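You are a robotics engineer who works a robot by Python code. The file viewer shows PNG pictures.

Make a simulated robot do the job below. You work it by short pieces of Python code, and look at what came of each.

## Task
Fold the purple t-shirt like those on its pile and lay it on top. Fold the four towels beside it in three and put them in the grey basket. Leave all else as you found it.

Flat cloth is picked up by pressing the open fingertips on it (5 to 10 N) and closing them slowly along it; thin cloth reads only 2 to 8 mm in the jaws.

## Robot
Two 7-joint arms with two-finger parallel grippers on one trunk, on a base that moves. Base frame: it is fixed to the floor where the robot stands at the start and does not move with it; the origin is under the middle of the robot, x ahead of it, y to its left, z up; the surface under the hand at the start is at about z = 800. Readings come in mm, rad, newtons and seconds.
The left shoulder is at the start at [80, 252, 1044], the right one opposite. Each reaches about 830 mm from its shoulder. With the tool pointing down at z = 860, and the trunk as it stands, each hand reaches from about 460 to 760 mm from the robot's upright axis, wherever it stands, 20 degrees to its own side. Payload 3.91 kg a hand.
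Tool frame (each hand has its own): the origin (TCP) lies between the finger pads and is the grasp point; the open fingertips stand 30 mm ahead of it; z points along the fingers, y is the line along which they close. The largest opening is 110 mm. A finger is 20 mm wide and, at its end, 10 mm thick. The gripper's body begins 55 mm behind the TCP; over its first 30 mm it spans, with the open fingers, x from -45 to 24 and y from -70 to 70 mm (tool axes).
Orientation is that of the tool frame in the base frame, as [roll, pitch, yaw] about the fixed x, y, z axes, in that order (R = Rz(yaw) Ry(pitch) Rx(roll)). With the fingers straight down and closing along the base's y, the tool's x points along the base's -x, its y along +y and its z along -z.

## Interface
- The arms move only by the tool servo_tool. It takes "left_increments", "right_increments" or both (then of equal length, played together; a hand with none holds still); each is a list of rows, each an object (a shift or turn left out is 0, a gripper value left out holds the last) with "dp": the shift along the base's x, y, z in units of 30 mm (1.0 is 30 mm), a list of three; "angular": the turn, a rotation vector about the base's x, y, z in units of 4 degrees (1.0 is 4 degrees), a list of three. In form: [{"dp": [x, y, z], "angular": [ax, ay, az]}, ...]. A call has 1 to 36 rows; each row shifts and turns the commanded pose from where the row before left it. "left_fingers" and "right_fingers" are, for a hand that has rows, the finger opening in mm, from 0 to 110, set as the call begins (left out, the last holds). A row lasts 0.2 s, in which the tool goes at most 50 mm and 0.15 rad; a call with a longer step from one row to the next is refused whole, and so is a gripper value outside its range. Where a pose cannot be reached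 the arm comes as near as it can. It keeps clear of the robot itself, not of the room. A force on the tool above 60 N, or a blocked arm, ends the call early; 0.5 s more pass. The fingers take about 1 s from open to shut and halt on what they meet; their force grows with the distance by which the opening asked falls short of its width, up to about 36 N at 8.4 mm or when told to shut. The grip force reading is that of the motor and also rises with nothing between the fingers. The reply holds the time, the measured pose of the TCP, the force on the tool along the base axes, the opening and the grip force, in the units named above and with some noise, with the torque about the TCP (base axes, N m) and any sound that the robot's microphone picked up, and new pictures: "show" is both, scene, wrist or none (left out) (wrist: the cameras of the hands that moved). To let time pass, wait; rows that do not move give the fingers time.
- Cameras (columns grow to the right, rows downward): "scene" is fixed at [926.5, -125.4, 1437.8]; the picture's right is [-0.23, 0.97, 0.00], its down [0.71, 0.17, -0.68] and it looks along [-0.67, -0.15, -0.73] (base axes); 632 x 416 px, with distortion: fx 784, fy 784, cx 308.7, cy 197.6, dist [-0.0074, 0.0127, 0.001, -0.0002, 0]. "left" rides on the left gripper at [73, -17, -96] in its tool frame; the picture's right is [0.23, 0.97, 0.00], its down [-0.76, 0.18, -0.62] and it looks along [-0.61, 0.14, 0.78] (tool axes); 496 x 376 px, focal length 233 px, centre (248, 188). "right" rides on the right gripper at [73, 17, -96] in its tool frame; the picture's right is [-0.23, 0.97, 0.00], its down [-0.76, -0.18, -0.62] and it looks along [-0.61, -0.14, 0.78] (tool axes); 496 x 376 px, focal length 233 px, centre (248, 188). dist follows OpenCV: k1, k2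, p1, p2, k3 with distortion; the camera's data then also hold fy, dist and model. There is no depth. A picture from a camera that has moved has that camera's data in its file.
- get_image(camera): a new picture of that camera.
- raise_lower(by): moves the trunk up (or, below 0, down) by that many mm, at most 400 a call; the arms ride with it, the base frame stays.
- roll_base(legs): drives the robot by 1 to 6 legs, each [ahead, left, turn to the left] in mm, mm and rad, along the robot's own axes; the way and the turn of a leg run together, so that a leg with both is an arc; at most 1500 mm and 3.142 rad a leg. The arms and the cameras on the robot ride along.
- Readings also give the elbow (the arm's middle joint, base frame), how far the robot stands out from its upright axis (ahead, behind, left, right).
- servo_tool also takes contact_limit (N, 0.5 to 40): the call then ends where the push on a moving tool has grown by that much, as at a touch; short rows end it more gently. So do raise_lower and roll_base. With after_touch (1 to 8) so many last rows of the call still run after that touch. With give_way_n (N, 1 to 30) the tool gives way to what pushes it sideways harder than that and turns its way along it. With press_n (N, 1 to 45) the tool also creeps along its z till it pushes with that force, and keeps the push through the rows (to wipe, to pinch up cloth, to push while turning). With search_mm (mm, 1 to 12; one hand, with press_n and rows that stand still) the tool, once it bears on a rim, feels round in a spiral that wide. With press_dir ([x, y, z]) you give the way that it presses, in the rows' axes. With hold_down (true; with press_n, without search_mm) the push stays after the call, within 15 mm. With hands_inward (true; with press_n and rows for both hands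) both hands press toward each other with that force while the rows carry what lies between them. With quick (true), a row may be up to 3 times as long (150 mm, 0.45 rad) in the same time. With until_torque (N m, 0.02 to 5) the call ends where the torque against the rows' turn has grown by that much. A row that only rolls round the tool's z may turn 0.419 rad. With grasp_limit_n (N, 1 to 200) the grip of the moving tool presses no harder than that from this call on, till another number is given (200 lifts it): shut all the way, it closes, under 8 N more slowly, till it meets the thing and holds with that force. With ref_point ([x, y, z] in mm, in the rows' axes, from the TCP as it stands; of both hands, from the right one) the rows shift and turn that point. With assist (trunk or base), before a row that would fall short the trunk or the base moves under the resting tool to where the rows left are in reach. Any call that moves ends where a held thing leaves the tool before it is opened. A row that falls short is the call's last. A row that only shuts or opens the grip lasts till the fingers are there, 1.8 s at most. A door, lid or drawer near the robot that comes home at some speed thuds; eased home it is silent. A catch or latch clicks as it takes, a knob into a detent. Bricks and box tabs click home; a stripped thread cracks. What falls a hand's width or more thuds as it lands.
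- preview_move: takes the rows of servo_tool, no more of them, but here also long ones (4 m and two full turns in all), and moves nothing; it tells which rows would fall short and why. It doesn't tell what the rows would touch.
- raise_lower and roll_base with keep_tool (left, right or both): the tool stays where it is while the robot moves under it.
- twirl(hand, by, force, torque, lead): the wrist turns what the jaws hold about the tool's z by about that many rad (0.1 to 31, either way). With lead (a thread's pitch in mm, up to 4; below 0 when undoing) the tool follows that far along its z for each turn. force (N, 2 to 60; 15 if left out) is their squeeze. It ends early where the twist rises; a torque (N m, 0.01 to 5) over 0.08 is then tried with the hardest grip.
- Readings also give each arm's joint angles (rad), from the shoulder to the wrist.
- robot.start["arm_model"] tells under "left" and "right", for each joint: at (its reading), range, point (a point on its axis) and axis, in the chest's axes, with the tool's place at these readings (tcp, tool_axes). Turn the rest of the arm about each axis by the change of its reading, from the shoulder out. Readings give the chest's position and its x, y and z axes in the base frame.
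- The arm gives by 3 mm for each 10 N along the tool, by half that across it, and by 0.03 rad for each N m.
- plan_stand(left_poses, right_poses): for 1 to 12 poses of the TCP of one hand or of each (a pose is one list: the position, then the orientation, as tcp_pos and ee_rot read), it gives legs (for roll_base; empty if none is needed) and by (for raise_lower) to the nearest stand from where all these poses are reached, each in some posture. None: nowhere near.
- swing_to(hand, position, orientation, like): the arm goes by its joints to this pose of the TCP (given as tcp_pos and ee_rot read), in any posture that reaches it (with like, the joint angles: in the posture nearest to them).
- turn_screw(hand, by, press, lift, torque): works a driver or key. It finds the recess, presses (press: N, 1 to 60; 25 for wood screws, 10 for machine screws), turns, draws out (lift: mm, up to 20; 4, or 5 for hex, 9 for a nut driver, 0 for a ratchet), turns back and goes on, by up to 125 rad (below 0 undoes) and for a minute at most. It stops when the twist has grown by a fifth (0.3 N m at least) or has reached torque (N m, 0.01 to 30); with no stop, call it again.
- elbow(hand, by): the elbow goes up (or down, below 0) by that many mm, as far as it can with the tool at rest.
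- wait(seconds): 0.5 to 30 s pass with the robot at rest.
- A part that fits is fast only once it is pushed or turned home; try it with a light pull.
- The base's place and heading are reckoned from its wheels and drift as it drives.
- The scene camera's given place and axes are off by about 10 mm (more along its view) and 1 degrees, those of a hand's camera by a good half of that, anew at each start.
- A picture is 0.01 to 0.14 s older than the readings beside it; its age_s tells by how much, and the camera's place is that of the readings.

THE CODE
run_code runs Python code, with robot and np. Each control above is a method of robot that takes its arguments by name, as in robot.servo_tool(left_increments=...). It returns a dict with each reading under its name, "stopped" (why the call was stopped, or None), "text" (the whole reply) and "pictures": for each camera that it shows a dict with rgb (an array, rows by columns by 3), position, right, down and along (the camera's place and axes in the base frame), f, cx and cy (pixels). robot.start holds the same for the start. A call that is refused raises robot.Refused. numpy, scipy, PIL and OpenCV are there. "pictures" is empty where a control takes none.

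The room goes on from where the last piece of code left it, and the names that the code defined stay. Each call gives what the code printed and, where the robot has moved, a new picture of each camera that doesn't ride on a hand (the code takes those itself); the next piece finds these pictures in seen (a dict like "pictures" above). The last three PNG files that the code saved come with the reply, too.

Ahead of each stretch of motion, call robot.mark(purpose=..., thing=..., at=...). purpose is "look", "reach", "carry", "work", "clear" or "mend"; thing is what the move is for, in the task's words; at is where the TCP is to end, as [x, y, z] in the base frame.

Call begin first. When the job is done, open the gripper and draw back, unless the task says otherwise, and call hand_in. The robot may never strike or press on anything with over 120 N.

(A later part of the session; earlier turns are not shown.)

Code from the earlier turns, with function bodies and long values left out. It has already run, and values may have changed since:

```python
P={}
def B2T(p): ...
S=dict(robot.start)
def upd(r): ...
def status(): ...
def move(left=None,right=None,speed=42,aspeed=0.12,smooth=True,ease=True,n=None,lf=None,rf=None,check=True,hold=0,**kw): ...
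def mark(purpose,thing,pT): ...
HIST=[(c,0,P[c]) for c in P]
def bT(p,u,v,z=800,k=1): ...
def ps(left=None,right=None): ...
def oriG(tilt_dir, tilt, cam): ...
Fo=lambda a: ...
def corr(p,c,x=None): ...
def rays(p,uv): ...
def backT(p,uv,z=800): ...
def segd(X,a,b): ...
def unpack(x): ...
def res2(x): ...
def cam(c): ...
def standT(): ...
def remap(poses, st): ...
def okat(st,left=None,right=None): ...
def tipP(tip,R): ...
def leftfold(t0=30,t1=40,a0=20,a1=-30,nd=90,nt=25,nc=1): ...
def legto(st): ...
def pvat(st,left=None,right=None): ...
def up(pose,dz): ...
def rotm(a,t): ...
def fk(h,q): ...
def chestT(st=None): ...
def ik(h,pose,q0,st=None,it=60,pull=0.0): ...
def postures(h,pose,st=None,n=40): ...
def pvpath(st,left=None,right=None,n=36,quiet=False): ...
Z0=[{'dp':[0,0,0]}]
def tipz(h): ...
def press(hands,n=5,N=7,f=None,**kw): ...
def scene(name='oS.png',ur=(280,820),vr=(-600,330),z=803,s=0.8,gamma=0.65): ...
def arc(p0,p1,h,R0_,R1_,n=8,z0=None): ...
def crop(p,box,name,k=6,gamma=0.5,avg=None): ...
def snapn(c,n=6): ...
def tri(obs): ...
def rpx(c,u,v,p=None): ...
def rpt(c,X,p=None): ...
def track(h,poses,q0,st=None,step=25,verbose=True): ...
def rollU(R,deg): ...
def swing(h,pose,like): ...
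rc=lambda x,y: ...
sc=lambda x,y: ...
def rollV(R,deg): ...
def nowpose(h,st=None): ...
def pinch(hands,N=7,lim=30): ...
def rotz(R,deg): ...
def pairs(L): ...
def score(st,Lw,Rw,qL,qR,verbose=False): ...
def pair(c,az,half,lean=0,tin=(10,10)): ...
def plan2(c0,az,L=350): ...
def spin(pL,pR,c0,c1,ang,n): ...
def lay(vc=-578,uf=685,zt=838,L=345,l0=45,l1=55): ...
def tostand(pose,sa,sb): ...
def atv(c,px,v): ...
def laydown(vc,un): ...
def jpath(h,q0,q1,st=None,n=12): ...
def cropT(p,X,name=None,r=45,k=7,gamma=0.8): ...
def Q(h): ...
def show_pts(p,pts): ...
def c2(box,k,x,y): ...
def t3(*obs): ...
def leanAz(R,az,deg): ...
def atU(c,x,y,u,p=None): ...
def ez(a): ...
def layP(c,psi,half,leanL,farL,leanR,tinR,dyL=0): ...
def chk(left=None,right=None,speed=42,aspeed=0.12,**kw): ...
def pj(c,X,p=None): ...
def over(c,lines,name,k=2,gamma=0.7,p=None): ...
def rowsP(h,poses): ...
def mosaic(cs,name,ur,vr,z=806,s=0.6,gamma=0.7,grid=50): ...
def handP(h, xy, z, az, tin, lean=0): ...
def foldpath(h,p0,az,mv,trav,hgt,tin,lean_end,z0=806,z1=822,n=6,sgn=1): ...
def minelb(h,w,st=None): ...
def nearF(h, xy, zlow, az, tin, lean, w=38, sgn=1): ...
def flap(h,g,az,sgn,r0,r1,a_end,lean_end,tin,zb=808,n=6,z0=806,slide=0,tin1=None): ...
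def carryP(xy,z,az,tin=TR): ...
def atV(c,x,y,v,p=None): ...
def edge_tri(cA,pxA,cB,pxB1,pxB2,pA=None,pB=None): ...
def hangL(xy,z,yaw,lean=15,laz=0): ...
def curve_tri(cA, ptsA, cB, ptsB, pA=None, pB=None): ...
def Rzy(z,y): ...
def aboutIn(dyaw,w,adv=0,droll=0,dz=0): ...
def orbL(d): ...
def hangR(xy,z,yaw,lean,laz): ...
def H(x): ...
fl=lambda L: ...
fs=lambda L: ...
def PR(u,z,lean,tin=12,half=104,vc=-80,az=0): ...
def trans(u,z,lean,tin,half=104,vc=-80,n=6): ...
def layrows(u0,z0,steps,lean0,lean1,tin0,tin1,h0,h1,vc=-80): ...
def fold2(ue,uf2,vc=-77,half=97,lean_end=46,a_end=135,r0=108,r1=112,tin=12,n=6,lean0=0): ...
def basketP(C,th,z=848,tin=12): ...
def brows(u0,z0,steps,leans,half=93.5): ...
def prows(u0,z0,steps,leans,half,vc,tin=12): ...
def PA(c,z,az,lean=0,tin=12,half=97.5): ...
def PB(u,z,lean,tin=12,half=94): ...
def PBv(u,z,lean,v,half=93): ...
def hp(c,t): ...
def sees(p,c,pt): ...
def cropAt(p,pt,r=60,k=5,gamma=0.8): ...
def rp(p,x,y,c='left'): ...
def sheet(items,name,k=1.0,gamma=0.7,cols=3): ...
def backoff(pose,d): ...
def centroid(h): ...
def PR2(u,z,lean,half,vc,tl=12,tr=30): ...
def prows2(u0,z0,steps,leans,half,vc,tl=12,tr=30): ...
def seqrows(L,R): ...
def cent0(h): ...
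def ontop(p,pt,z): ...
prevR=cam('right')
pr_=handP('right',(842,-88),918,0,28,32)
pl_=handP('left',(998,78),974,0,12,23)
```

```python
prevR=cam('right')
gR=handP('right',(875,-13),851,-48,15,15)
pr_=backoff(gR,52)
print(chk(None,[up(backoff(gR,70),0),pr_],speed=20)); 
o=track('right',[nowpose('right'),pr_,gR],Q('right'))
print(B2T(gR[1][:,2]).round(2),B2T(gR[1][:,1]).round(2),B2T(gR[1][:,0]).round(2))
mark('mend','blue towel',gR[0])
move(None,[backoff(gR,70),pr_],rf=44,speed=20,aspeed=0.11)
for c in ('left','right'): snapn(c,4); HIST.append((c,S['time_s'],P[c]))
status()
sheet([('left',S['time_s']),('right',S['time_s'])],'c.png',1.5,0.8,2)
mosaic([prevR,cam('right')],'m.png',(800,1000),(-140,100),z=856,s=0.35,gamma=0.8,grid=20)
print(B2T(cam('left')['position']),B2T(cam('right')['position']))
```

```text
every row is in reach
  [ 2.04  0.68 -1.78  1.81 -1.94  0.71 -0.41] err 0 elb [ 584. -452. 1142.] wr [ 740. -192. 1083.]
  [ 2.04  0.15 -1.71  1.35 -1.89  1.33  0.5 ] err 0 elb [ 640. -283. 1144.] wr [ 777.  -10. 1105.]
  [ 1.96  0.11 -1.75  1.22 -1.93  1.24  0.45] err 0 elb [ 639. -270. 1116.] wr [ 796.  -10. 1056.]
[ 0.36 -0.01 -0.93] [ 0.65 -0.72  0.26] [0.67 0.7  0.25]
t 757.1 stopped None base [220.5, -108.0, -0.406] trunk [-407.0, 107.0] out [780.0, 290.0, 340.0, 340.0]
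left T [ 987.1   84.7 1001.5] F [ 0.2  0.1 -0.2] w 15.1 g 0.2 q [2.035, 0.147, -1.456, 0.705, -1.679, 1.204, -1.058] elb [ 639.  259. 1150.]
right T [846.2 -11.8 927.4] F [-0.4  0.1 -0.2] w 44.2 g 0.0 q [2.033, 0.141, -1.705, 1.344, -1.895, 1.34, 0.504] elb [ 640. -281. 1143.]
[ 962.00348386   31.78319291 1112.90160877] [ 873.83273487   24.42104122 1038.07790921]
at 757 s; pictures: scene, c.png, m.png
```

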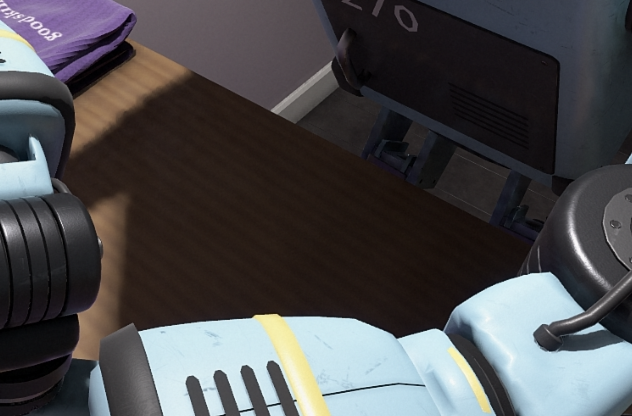

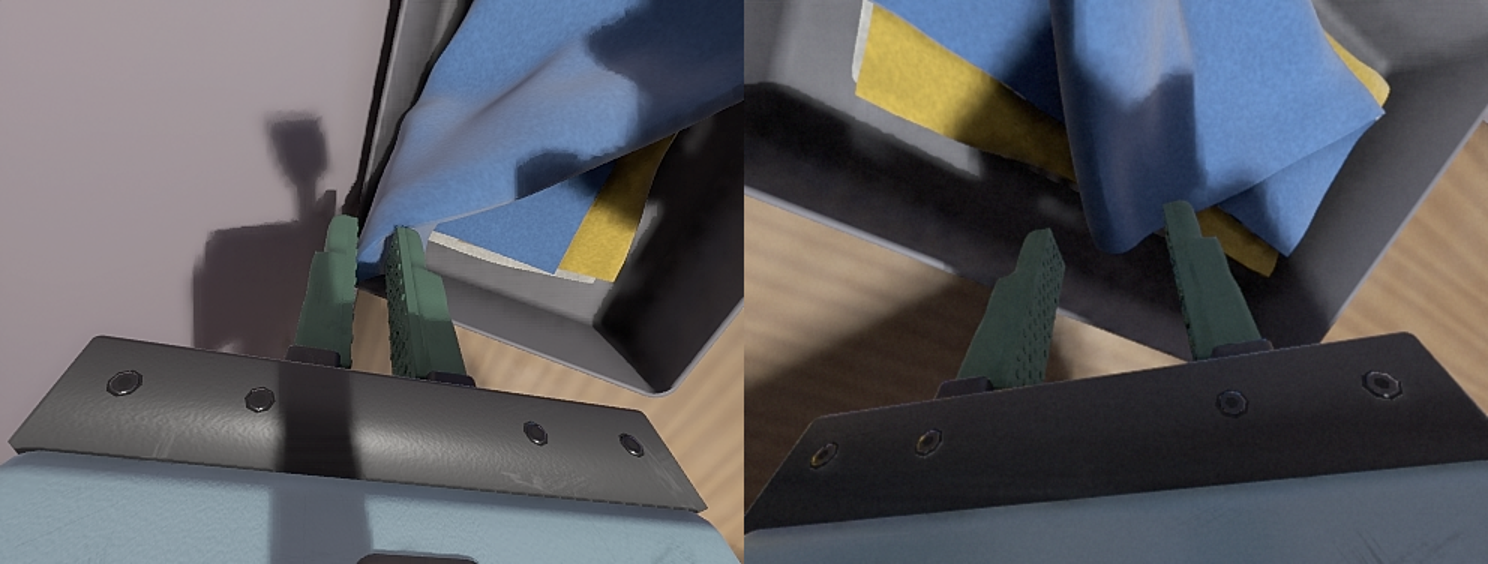

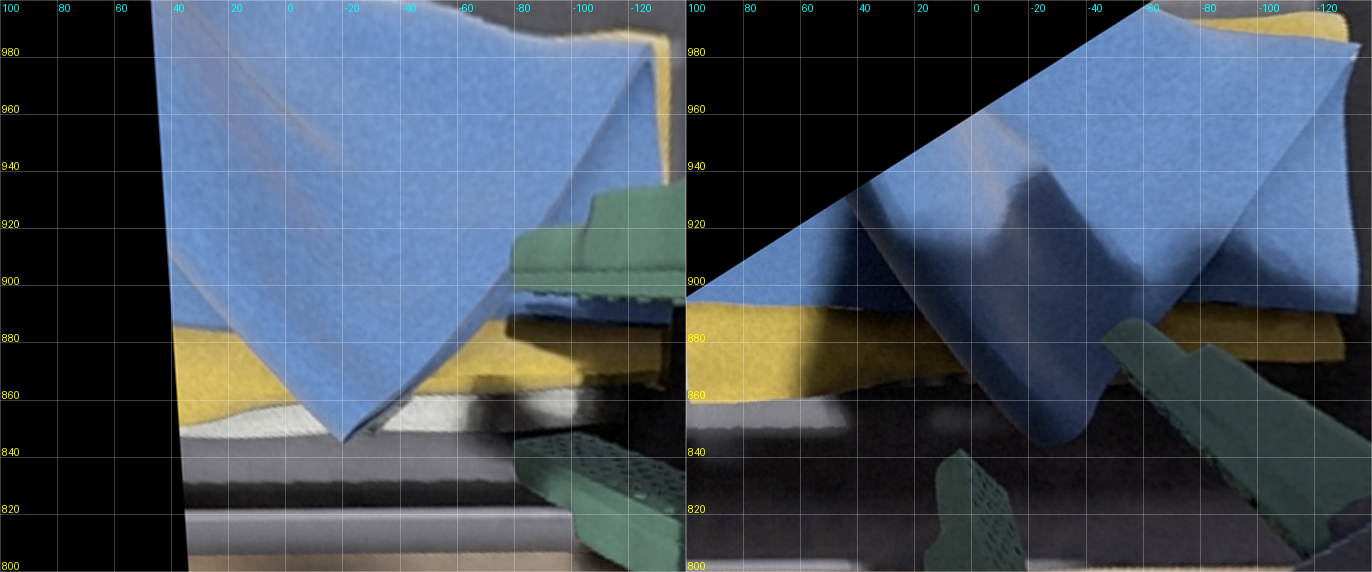

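```python
cB=cam('right')
crop(P['right'],(180,60,340,200),'c.png',7,0.55)
oA=B2T(prevR['position']); n_=np.cross(np.array([846,-20,856.])-oA,np.array([880,-56,856.])-oA)
def onplane(x,y):
    o_,d=rpx('right',x,y,cB); return (o_+d*((oA-o_)@n_)/(d@n_)).round(0)
for x,y in [(1090,235),(1100,248),(1112,253),(1128,250),(1145,238),(1162,228),(1200,210),(1260,180)]:
    print((x,y),onplane((x-744)/1.5,y/1.5))
print(curve_tri('right',[((x-744)/1.5,y/1.5) for x,y in [(1088,225),(1078,185),(1068,140),(1060,80),(1052,20)]],'right',[((x-744)/1.5,y/1.5) for x,y in [(1043,117),(1065,80),(1090,45),(1120,12),(1133,0)]],cB,prevR))
```

```text
(1090, 235) [848. -18. 850.]
(1100, 248) [846. -24. 862.]
(1112, 253) [847. -29. 868.]
(1128, 250) [852. -35. 869.]
(1145, 238) [861. -42. 865.]
(1162, 228) [870. -49. 862.]
(1200, 210) [888. -66. 857.]
(1260, 180) [920. -94. 849.]
[(array([853. , -13.8, 855.3]), 0.0, 15), (array([869.5,   2.7, 875.7]), 0.0, 72), (array([884.3,  14.8, 875.2]), 0.0, 101), (array([902.6,  27.6, 876.8]), 0.3, 158), (array([923.8,  43.1, 850.5]), 3.7, 158)]
at 757 s; pictures: c.png
```

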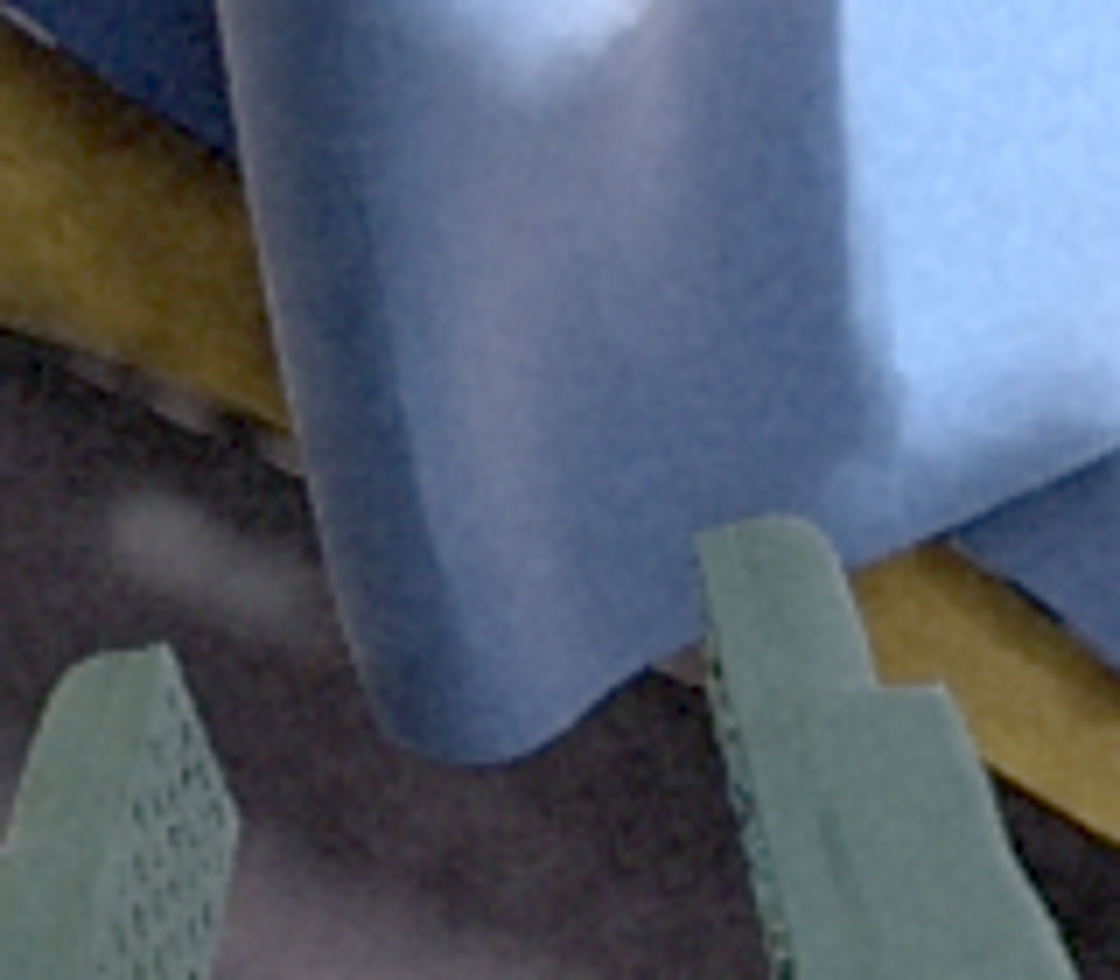

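```python
gR=handP('right',(874,-15.5),854,-53,20,10)
mark('mend','blue towel',gR[0])
move(None,[backoff(gR,28),gR],rf=46,speed=15,aspeed=0.08)
status()
for c in ('left','right'): snapn(c,4); HIST.append((c,S['time_s'],P[c]))
sheet([('left',S['time_s']),('right',S['time_s'])],'c.png',1.5,0.6,2)
```

```text
t 758.3 stopped None base [220.5, -108.0, -0.406] trunk [-407.0, 107.0] out [780.0, 290.0, 340.0, 350.0]
left T [ 987.2   85.  1001.4] F [ 0.   0.  -0.3] w 15.1 g 0.2 q [2.035, 0.147, -1.456, 0.705, -1.679, 1.204, -1.058] elb [ 638.  260. 1150.]
right T [863.  -17.5 882. ] F [-0.3 -0.1 -0.4] w 44.2 g 0.2 q [1.932, 0.178, -1.698, 1.299, -1.955, 1.19, 0.546] elb [ 638. -293. 1109.]
at 758 s; pictures: scene, c.png
```

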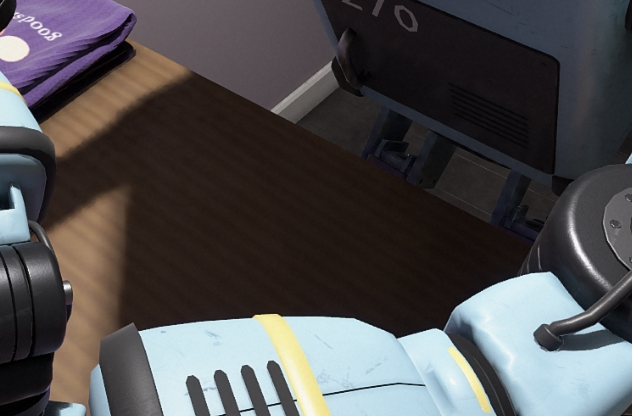

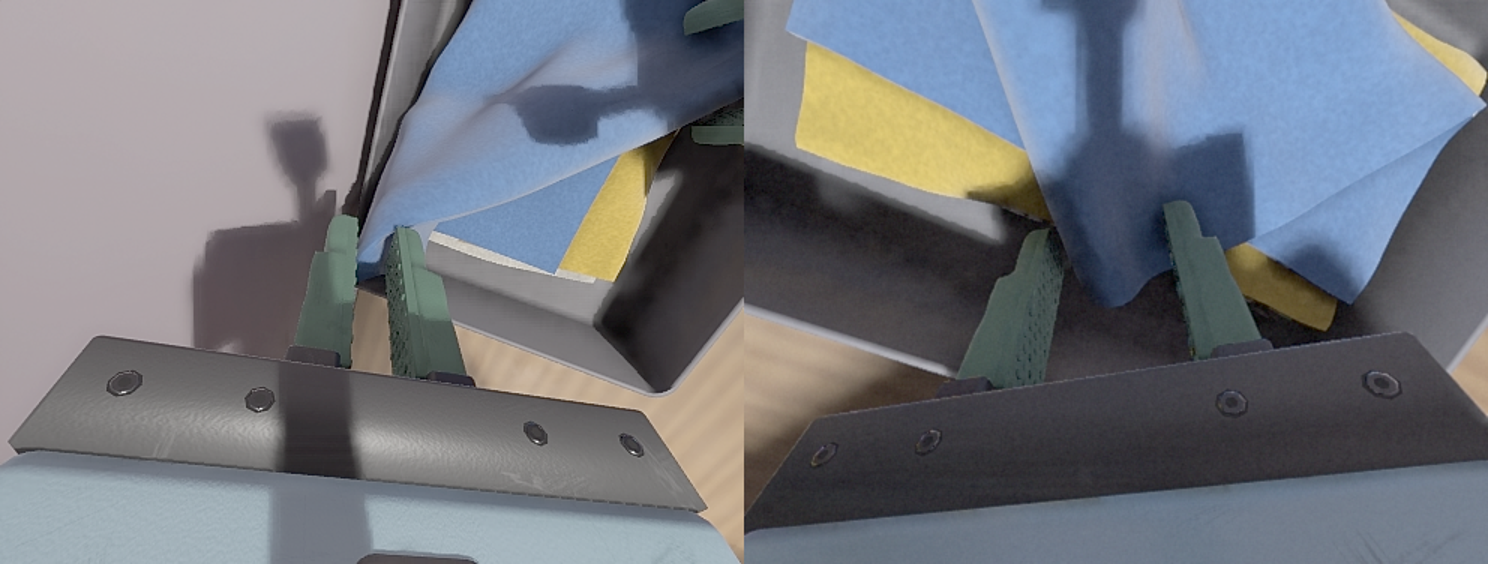

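```python
upd(robot.servo_tool(right_increments=Z0*5,right_fingers=0,grasp_limit_n=16))
status()
for c in ('left','right'): snapn(c,4); HIST.append((c,S['time_s'],P[c]))
sheet([('left',S['time_s']),('right',S['time_s'])],'c.png',1.5,0.6,2)
crop(P['right'],(170,70,330,220),'c2.png',6,0.55)
```

```text
t 761.3 stopped None base [220.5, -108.0, -0.406] trunk [-407.0, 107.0] out [780.0, 290.0, 340.0, 350.0]
left T [ 987.    84.8 1001.5] F [-0.   0.1 -0.3] w 15.1 g 0.4 q [2.035, 0.147, -1.456, 0.705, -1.679, 1.204, -1.058] elb [ 638.  260. 1150.]
right T [862.8 -17.5 882.5] F [-0.2 -0.3  0.2] w 5.7 g 13.9 q [1.934, 0.178, -1.698, 1.3, -1.957, 1.19, 0.548] elb [ 637. -293. 1109.]
at 761 s; pictures: scene, c.png, c2.png
```

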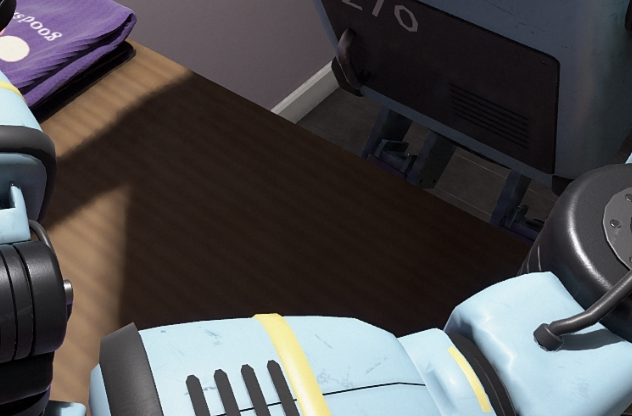

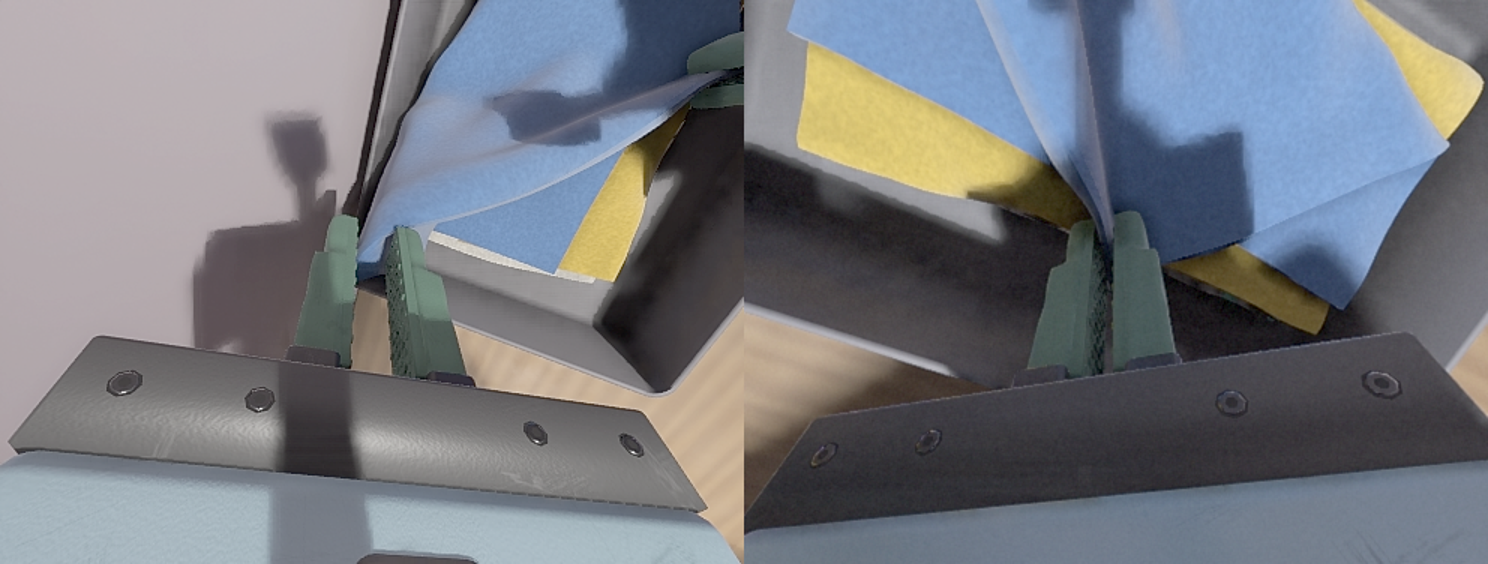

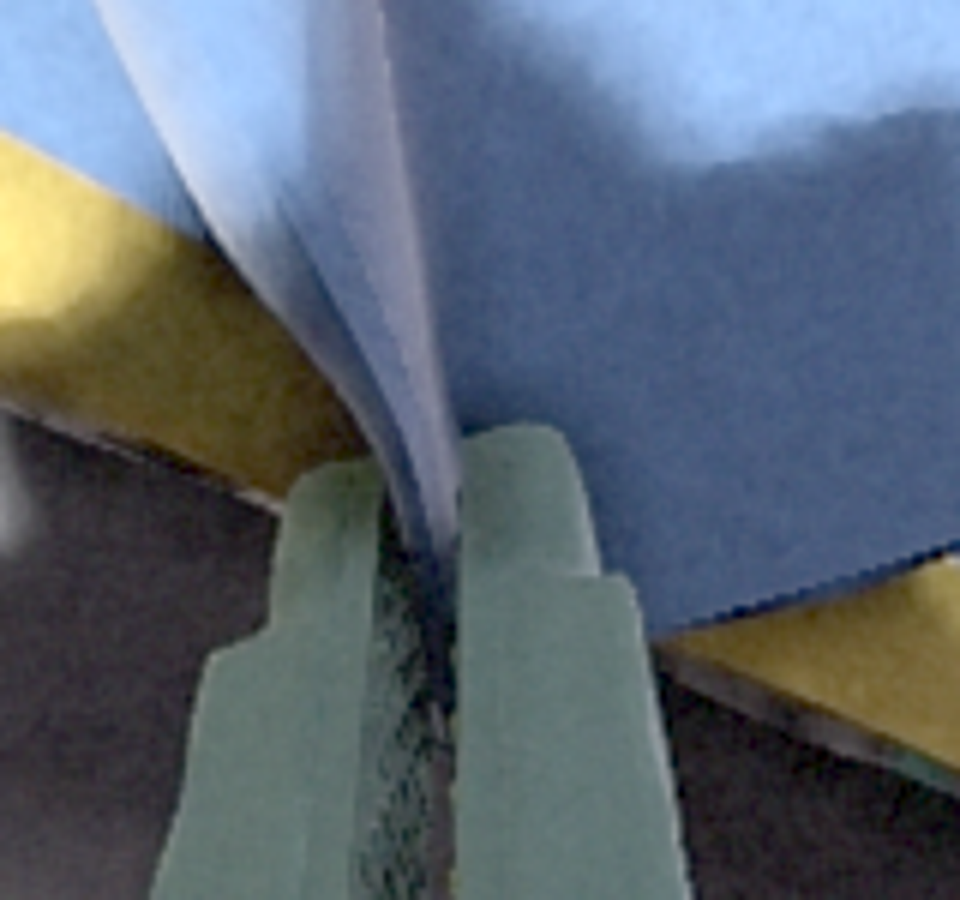

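```python
wR=[handP('right',(880,-36),905,-43,18,12),handP('right',(925,-84),958,-22,14,17),handP('right',(1002,-109),960,0,12,23)]
wL=[handP('left',(997,78),974,0,12,23),handP('left',(993,78),973,0,12,23),handP('left',(988,78),972,0,12,23)]
print(chk(wL,wR,speed=20,aspeed=0.08))
mark('mend','blue towel',wR[-1][0])
move(wL,wR,speed=20,aspeed=0.08,hold=1)
status(); print(tipz('left'),tipz('right'))
for c in ('left','right'): snapn(c,4); HIST.append((c,S['time_s'],P[c]))
sheet([('left',S['time_s']),('right',S['time_s'])],'c.png',1.5,0.8,2)
mosaic([cam('left'),cam('right')],'m.png',(800,1060),(-200,180),z=850,s=0.55,gamma=0.9)
```

```text
every row is in reach
t 764.6 stopped None base [220.5, -108.0, -0.406] trunk [-407.0, 107.0] out [780.0, 290.0, 360.0, 350.0]
left T [976.5  84.8 998.5] F [ 0.4  0.2 -0.1] w 15.0 g 0.0 q [2.032, 0.199, -1.466, 0.822, -1.695, 1.204, -0.988] elb [ 636.  277. 1148.]
right T [ 990.4 -115.3  986.5] F [-0.4 -0.1 -0.7] w 5.7 g 13.1 q [2.042, 0.166, -1.545, 0.709, -1.606, 1.148, -1.061] elb [ 639. -289. 1149.]
[987.92301576  78.58892195 971.47545701] [1001.90472093 -109.06067289  959.49772736]
at 765 s; pictures: scene, c.png, m.png
```

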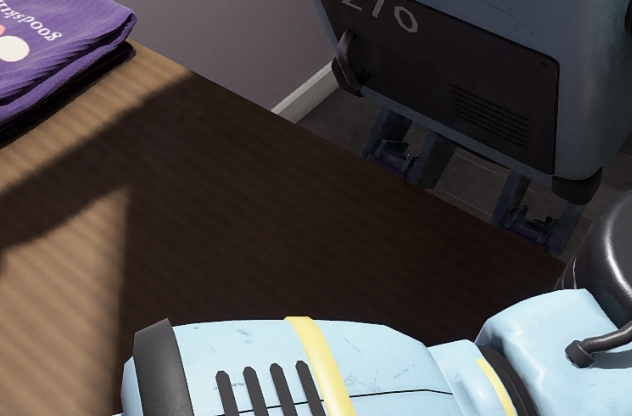

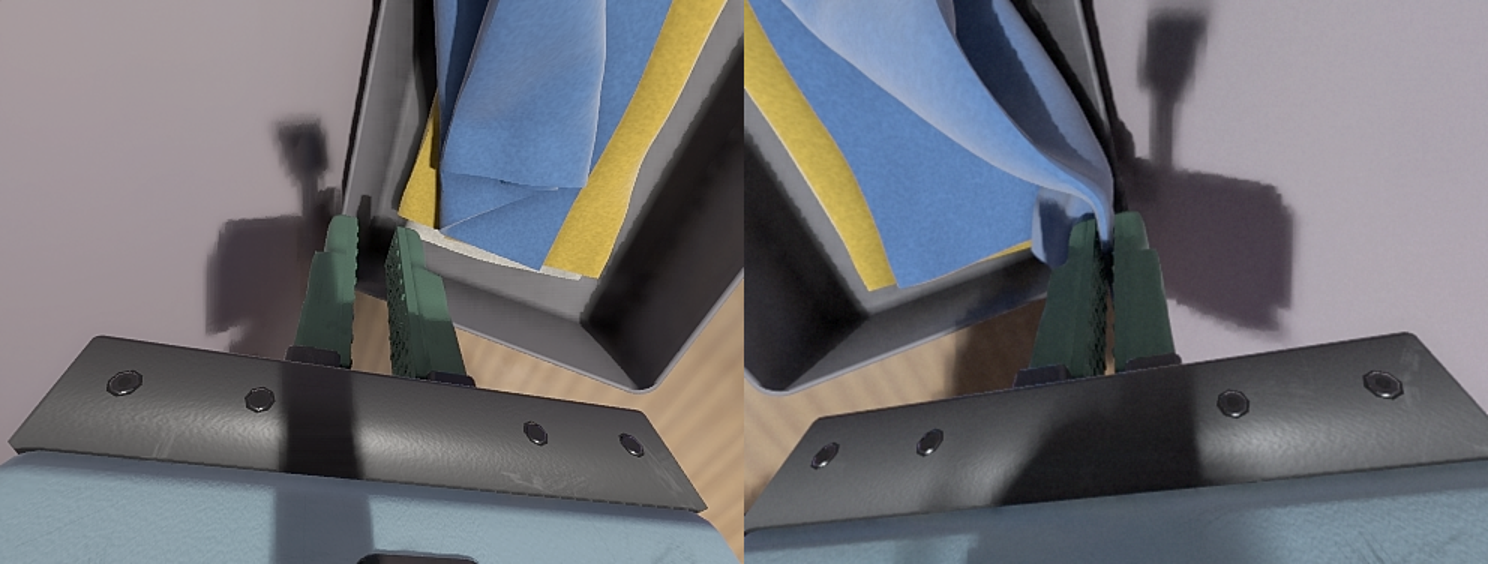

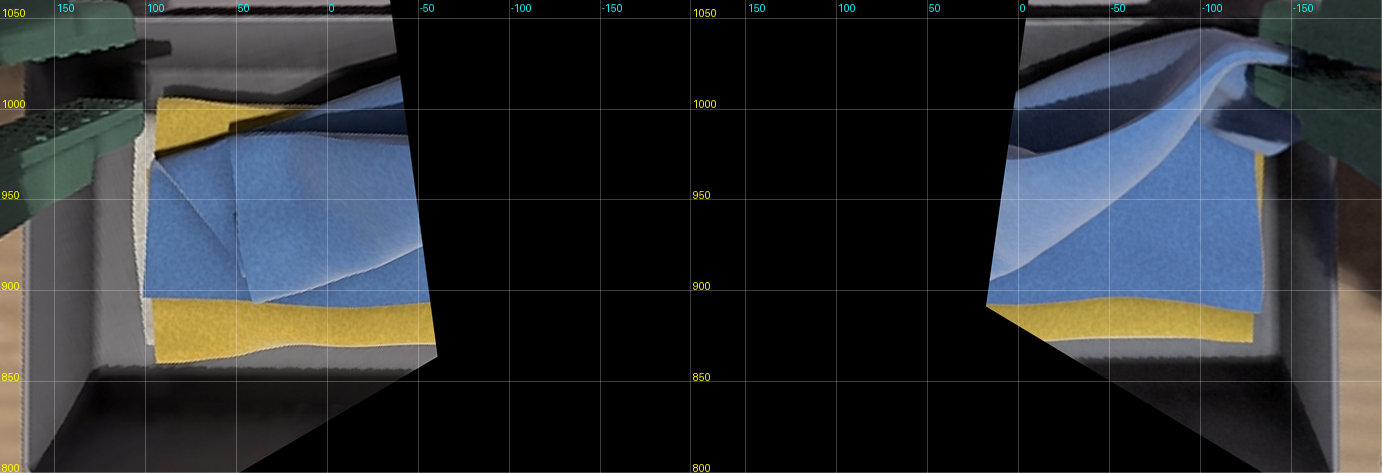

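```python
prevL=cam('left'); prevR=cam('right')
crop(P['left'],(250,0,450,200),'c3.png',5,0.9)
pl_=handP('left',(968,52),932,0,26,17)
print(chk([pl_],None,speed=16)); track('left',[nowpose('left'),pl_],Q('left'))
mark('mend','blue towel',pl_[0])
move([pl_],None,lf=42,speed=16,aspeed=0.08)
for c in ('left','right'): snapn(c,4); HIST.append((c,S['time_s'],P[c]))
status()
sheet([('left',S['time_s']),('right',S['time_s'])],'c.png',1.5,0.8,2)
mosaic([prevL,cam('left'),cam('right')],'m.png',(860,1050),(-80,120),z=865,s=0.4,gamma=0.9,grid=20)
print(B2T(prevL['position']),B2T(cam('left')['position']),B2T(cam('right')['position']))
```

```text
every row is in reach
  [ 2.03  0.2  -1.47  0.82 -1.7   1.2  -0.99] err 0 elb [ 637.  277. 1148.] wr [ 904.  124. 1170.]
  [ 1.91  0.22 -1.35  0.8  -1.53  1.15 -1.13] err 0 elb [ 634.  286. 1110.] wr [ 910.  149. 1121.]
t 766.3 stopped None base [220.5, -108.0, -0.406] trunk [-407.0, 107.0] out [780.0, 290.0, 380.0, 350.0]
left T [959.4  65.1 957.7] F [ 0.2  0.4 -0.4] w 42.0 g 0.0 q [1.904, 0.232, -1.346, 0.817, -1.532, 1.147, -1.127] elb [ 633.  289. 1109.]
right T [ 990.4 -115.5  986.6] F [-0.5 -0.2 -0.6] w 5.7 g 13.5 q [2.042, 0.166, -1.545, 0.71, -1.607, 1.148, -1.058] elb [ 639. -289. 1149.]
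[ 951.38043297   31.63564075 1109.80211522] [ 942.73929374   41.58052172 1080.52883861] [ 967.25785377  -66.11344376 1092.85721432]
at 766 s; pictures: scene, c3.png, c.png, m.png
```

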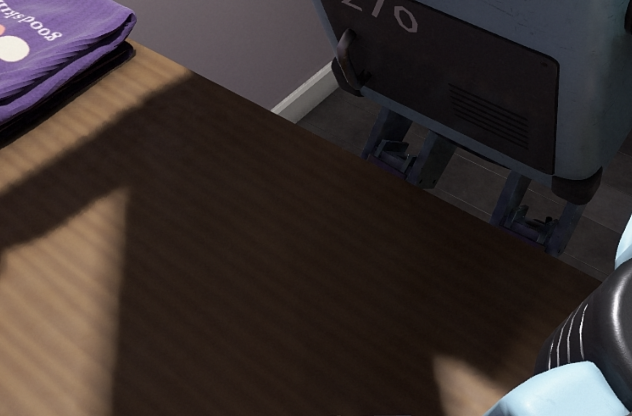

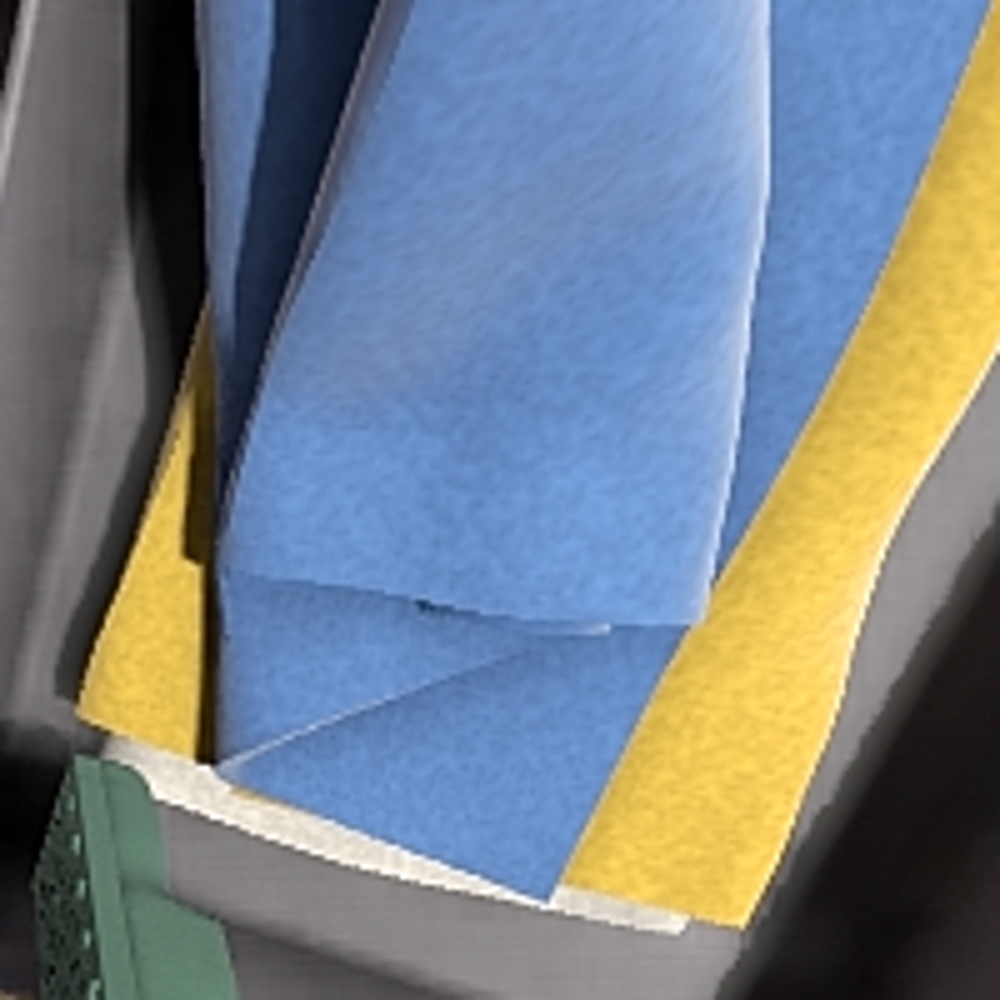

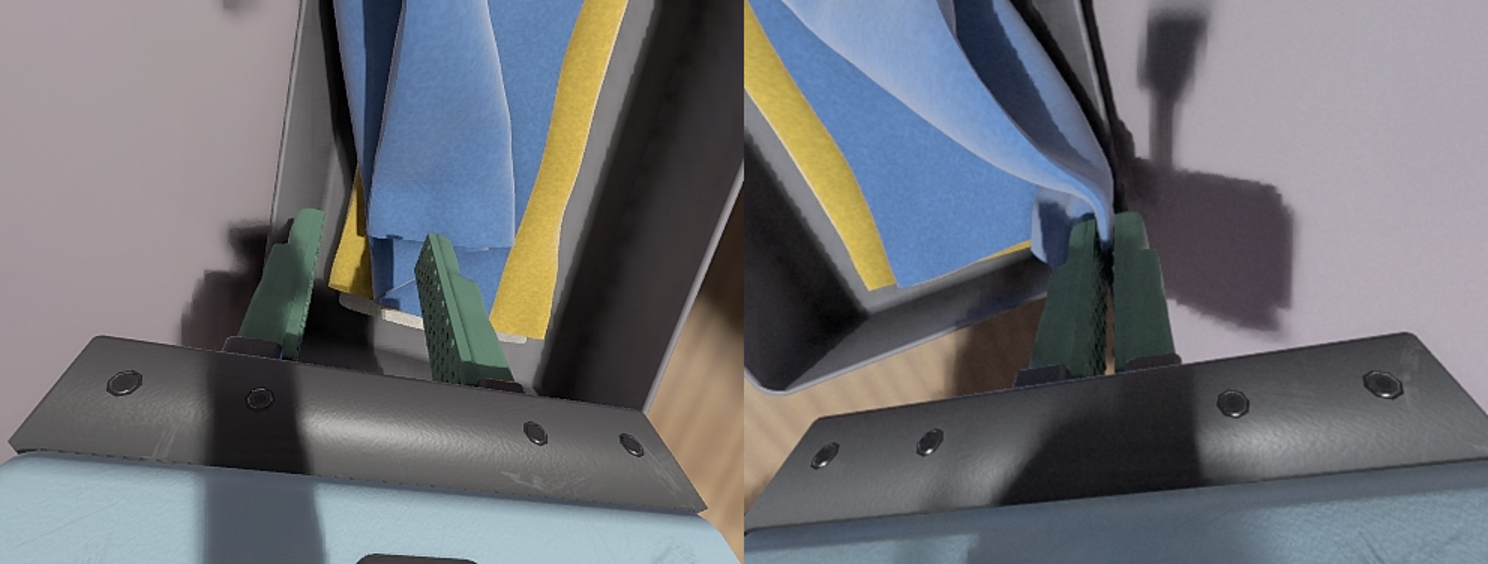

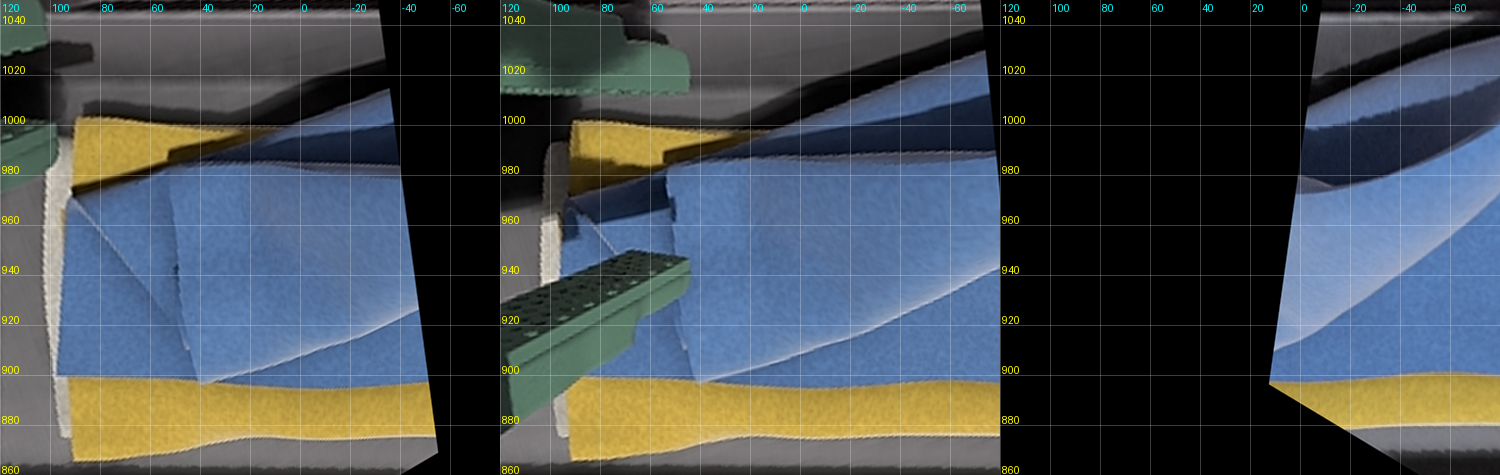

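```python
gL=handP('left',(971,28),861,0,22,12)
w=[up(backoff(gL,15),18),gL]
print(chk(w,None,speed=15,aspeed=0.08)); track('left',[nowpose('left')]+w,Q('left'))
mark('mend','blue towel',gL[0])
move(w,None,lf=38,speed=15,aspeed=0.08)
status(); print(tipz('left'))
for c in ('left','right'): snapn(c,4); HIST.append((c,S['time_s'],P[c]))
sheet([('left',S['time_s']),('right',S['time_s'])],'c.png',1.5,0.7,2)
crop(P['left'],(160,40,340,220),'c2.png',5.5,0.7)
```

```text
every row is in reach
  [ 1.9   0.23 -1.35  0.82 -1.53  1.15 -1.12] err 0 elb [ 633.  289. 1109.] wr [ 909.  150. 1120.]
  [ 1.9   0.04 -1.38  0.5  -1.52  1.21 -1.22] err 0 elb [ 636.  223. 1106.] wr [ 926.  116. 1092.]
  [ 1.87 -0.07 -1.36  0.29 -1.51  1.17 -1.34] err 0 elb [ 632.  188. 1096.] wr [ 928.  111. 1061.]
t 768.1 stopped None base [220.5, -108.0, -0.406] trunk [-407.0, 107.0] out [780.0, 290.0, 310.0, 350.0]
left T [964.5  39.4 889.2] F [ 0.2 -0.   2. ] w 37.9 g 0.0 q [1.869, -0.098, -1.346, 0.232, -1.517, 1.178, -1.37] elb [ 630.  179. 1099.]
right T [ 990.2 -115.1  985.8] F [-0.5  0.4 -1.2] w 5.7 g 13.7 q [2.039, 0.164, -1.545, 0.709, -1.607, 1.148, -1.059] elb [ 639. -289. 1149.]
[970.2009927   28.21611164 861.93530053]
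at 768 s; pictures: scene, c.png, c2.png
```

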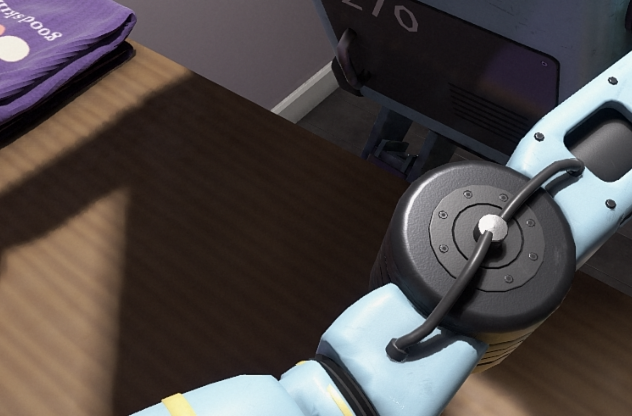

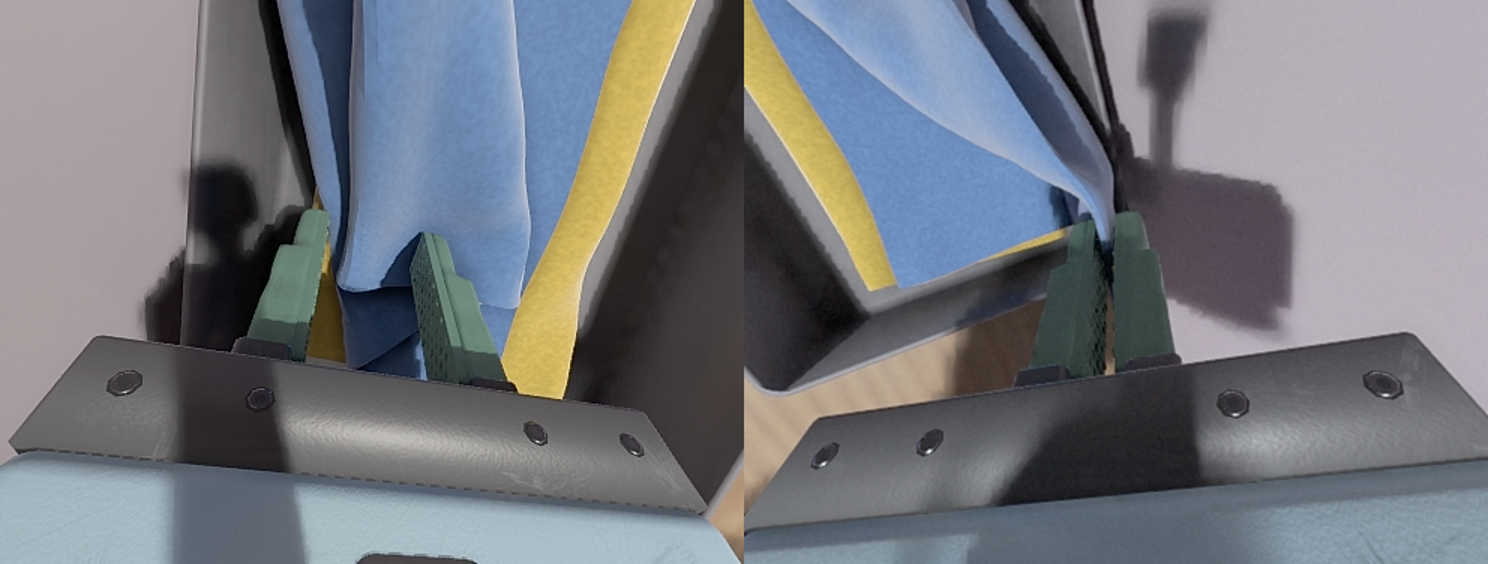

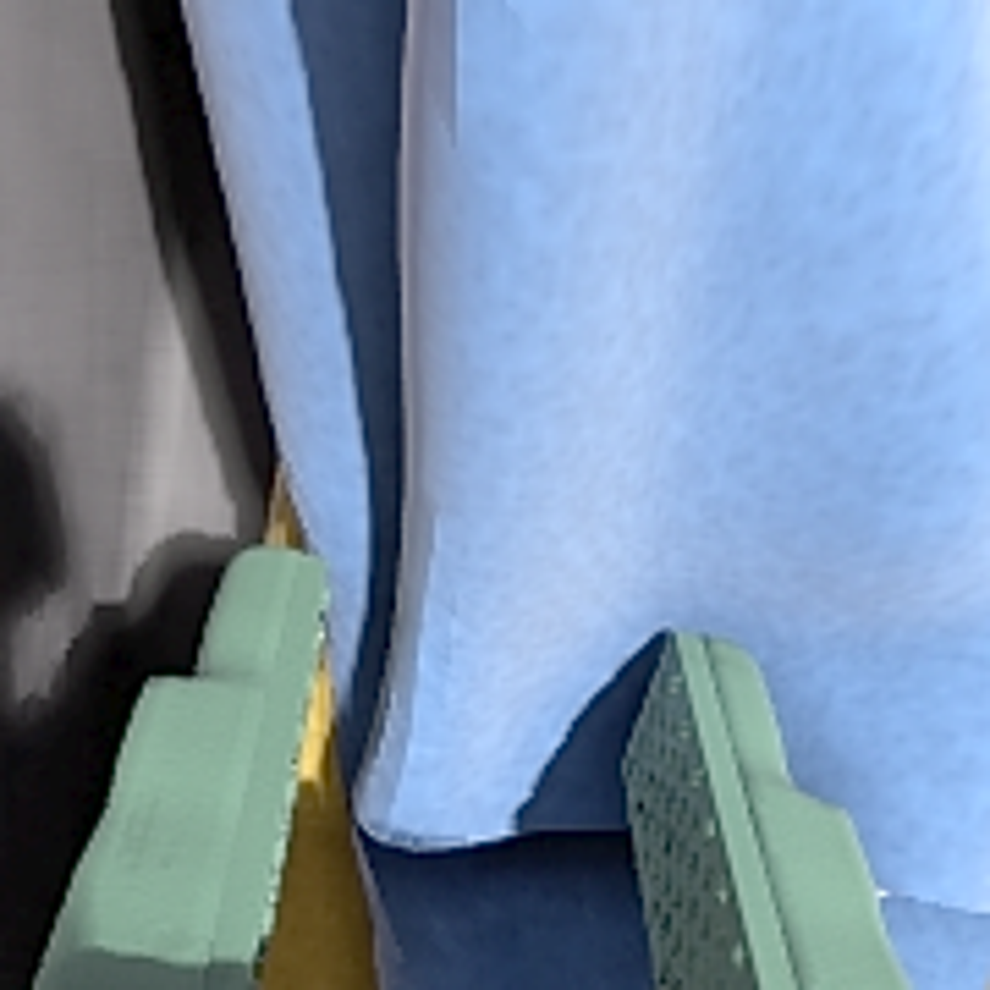

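```python
upd(robot.servo_tool(left_increments=Z0*5,left_fingers=0,grasp_limit_n=16))
status()
for c in ('left','right'): snapn(c,4); HIST.append((c,S['time_s'],P[c]))
sheet([('left',S['time_s']),('right',S['time_s'])],'c.png',1.5,0.7,2)
crop(P['left'],(160,40,340,220),'c2.png',5.5,0.7)
```

```text
t 771.4 stopped None base [220.5, -108.0, -0.406] trunk [-407.0, 107.0] out [780.0, 290.0, 310.0, 350.0]
left T [964.9  39.3 888.7] F [0.8 0.  1. ] w 4.3 g 15.6 q [1.88, -0.093, -1.442, 0.236, -1.417, 1.162, -1.37] elb [ 631.  179. 1100.]
right T [ 990.5 -115.3  986.3] F [-0.3  0.4 -1.1] w 5.7 g 14.0 q [2.039, 0.164, -1.545, 0.709, -1.607, 1.148, -1.059] elb [ 639. -289. 1149.]
at 771 s; pictures: scene, c.png, c2.png
```

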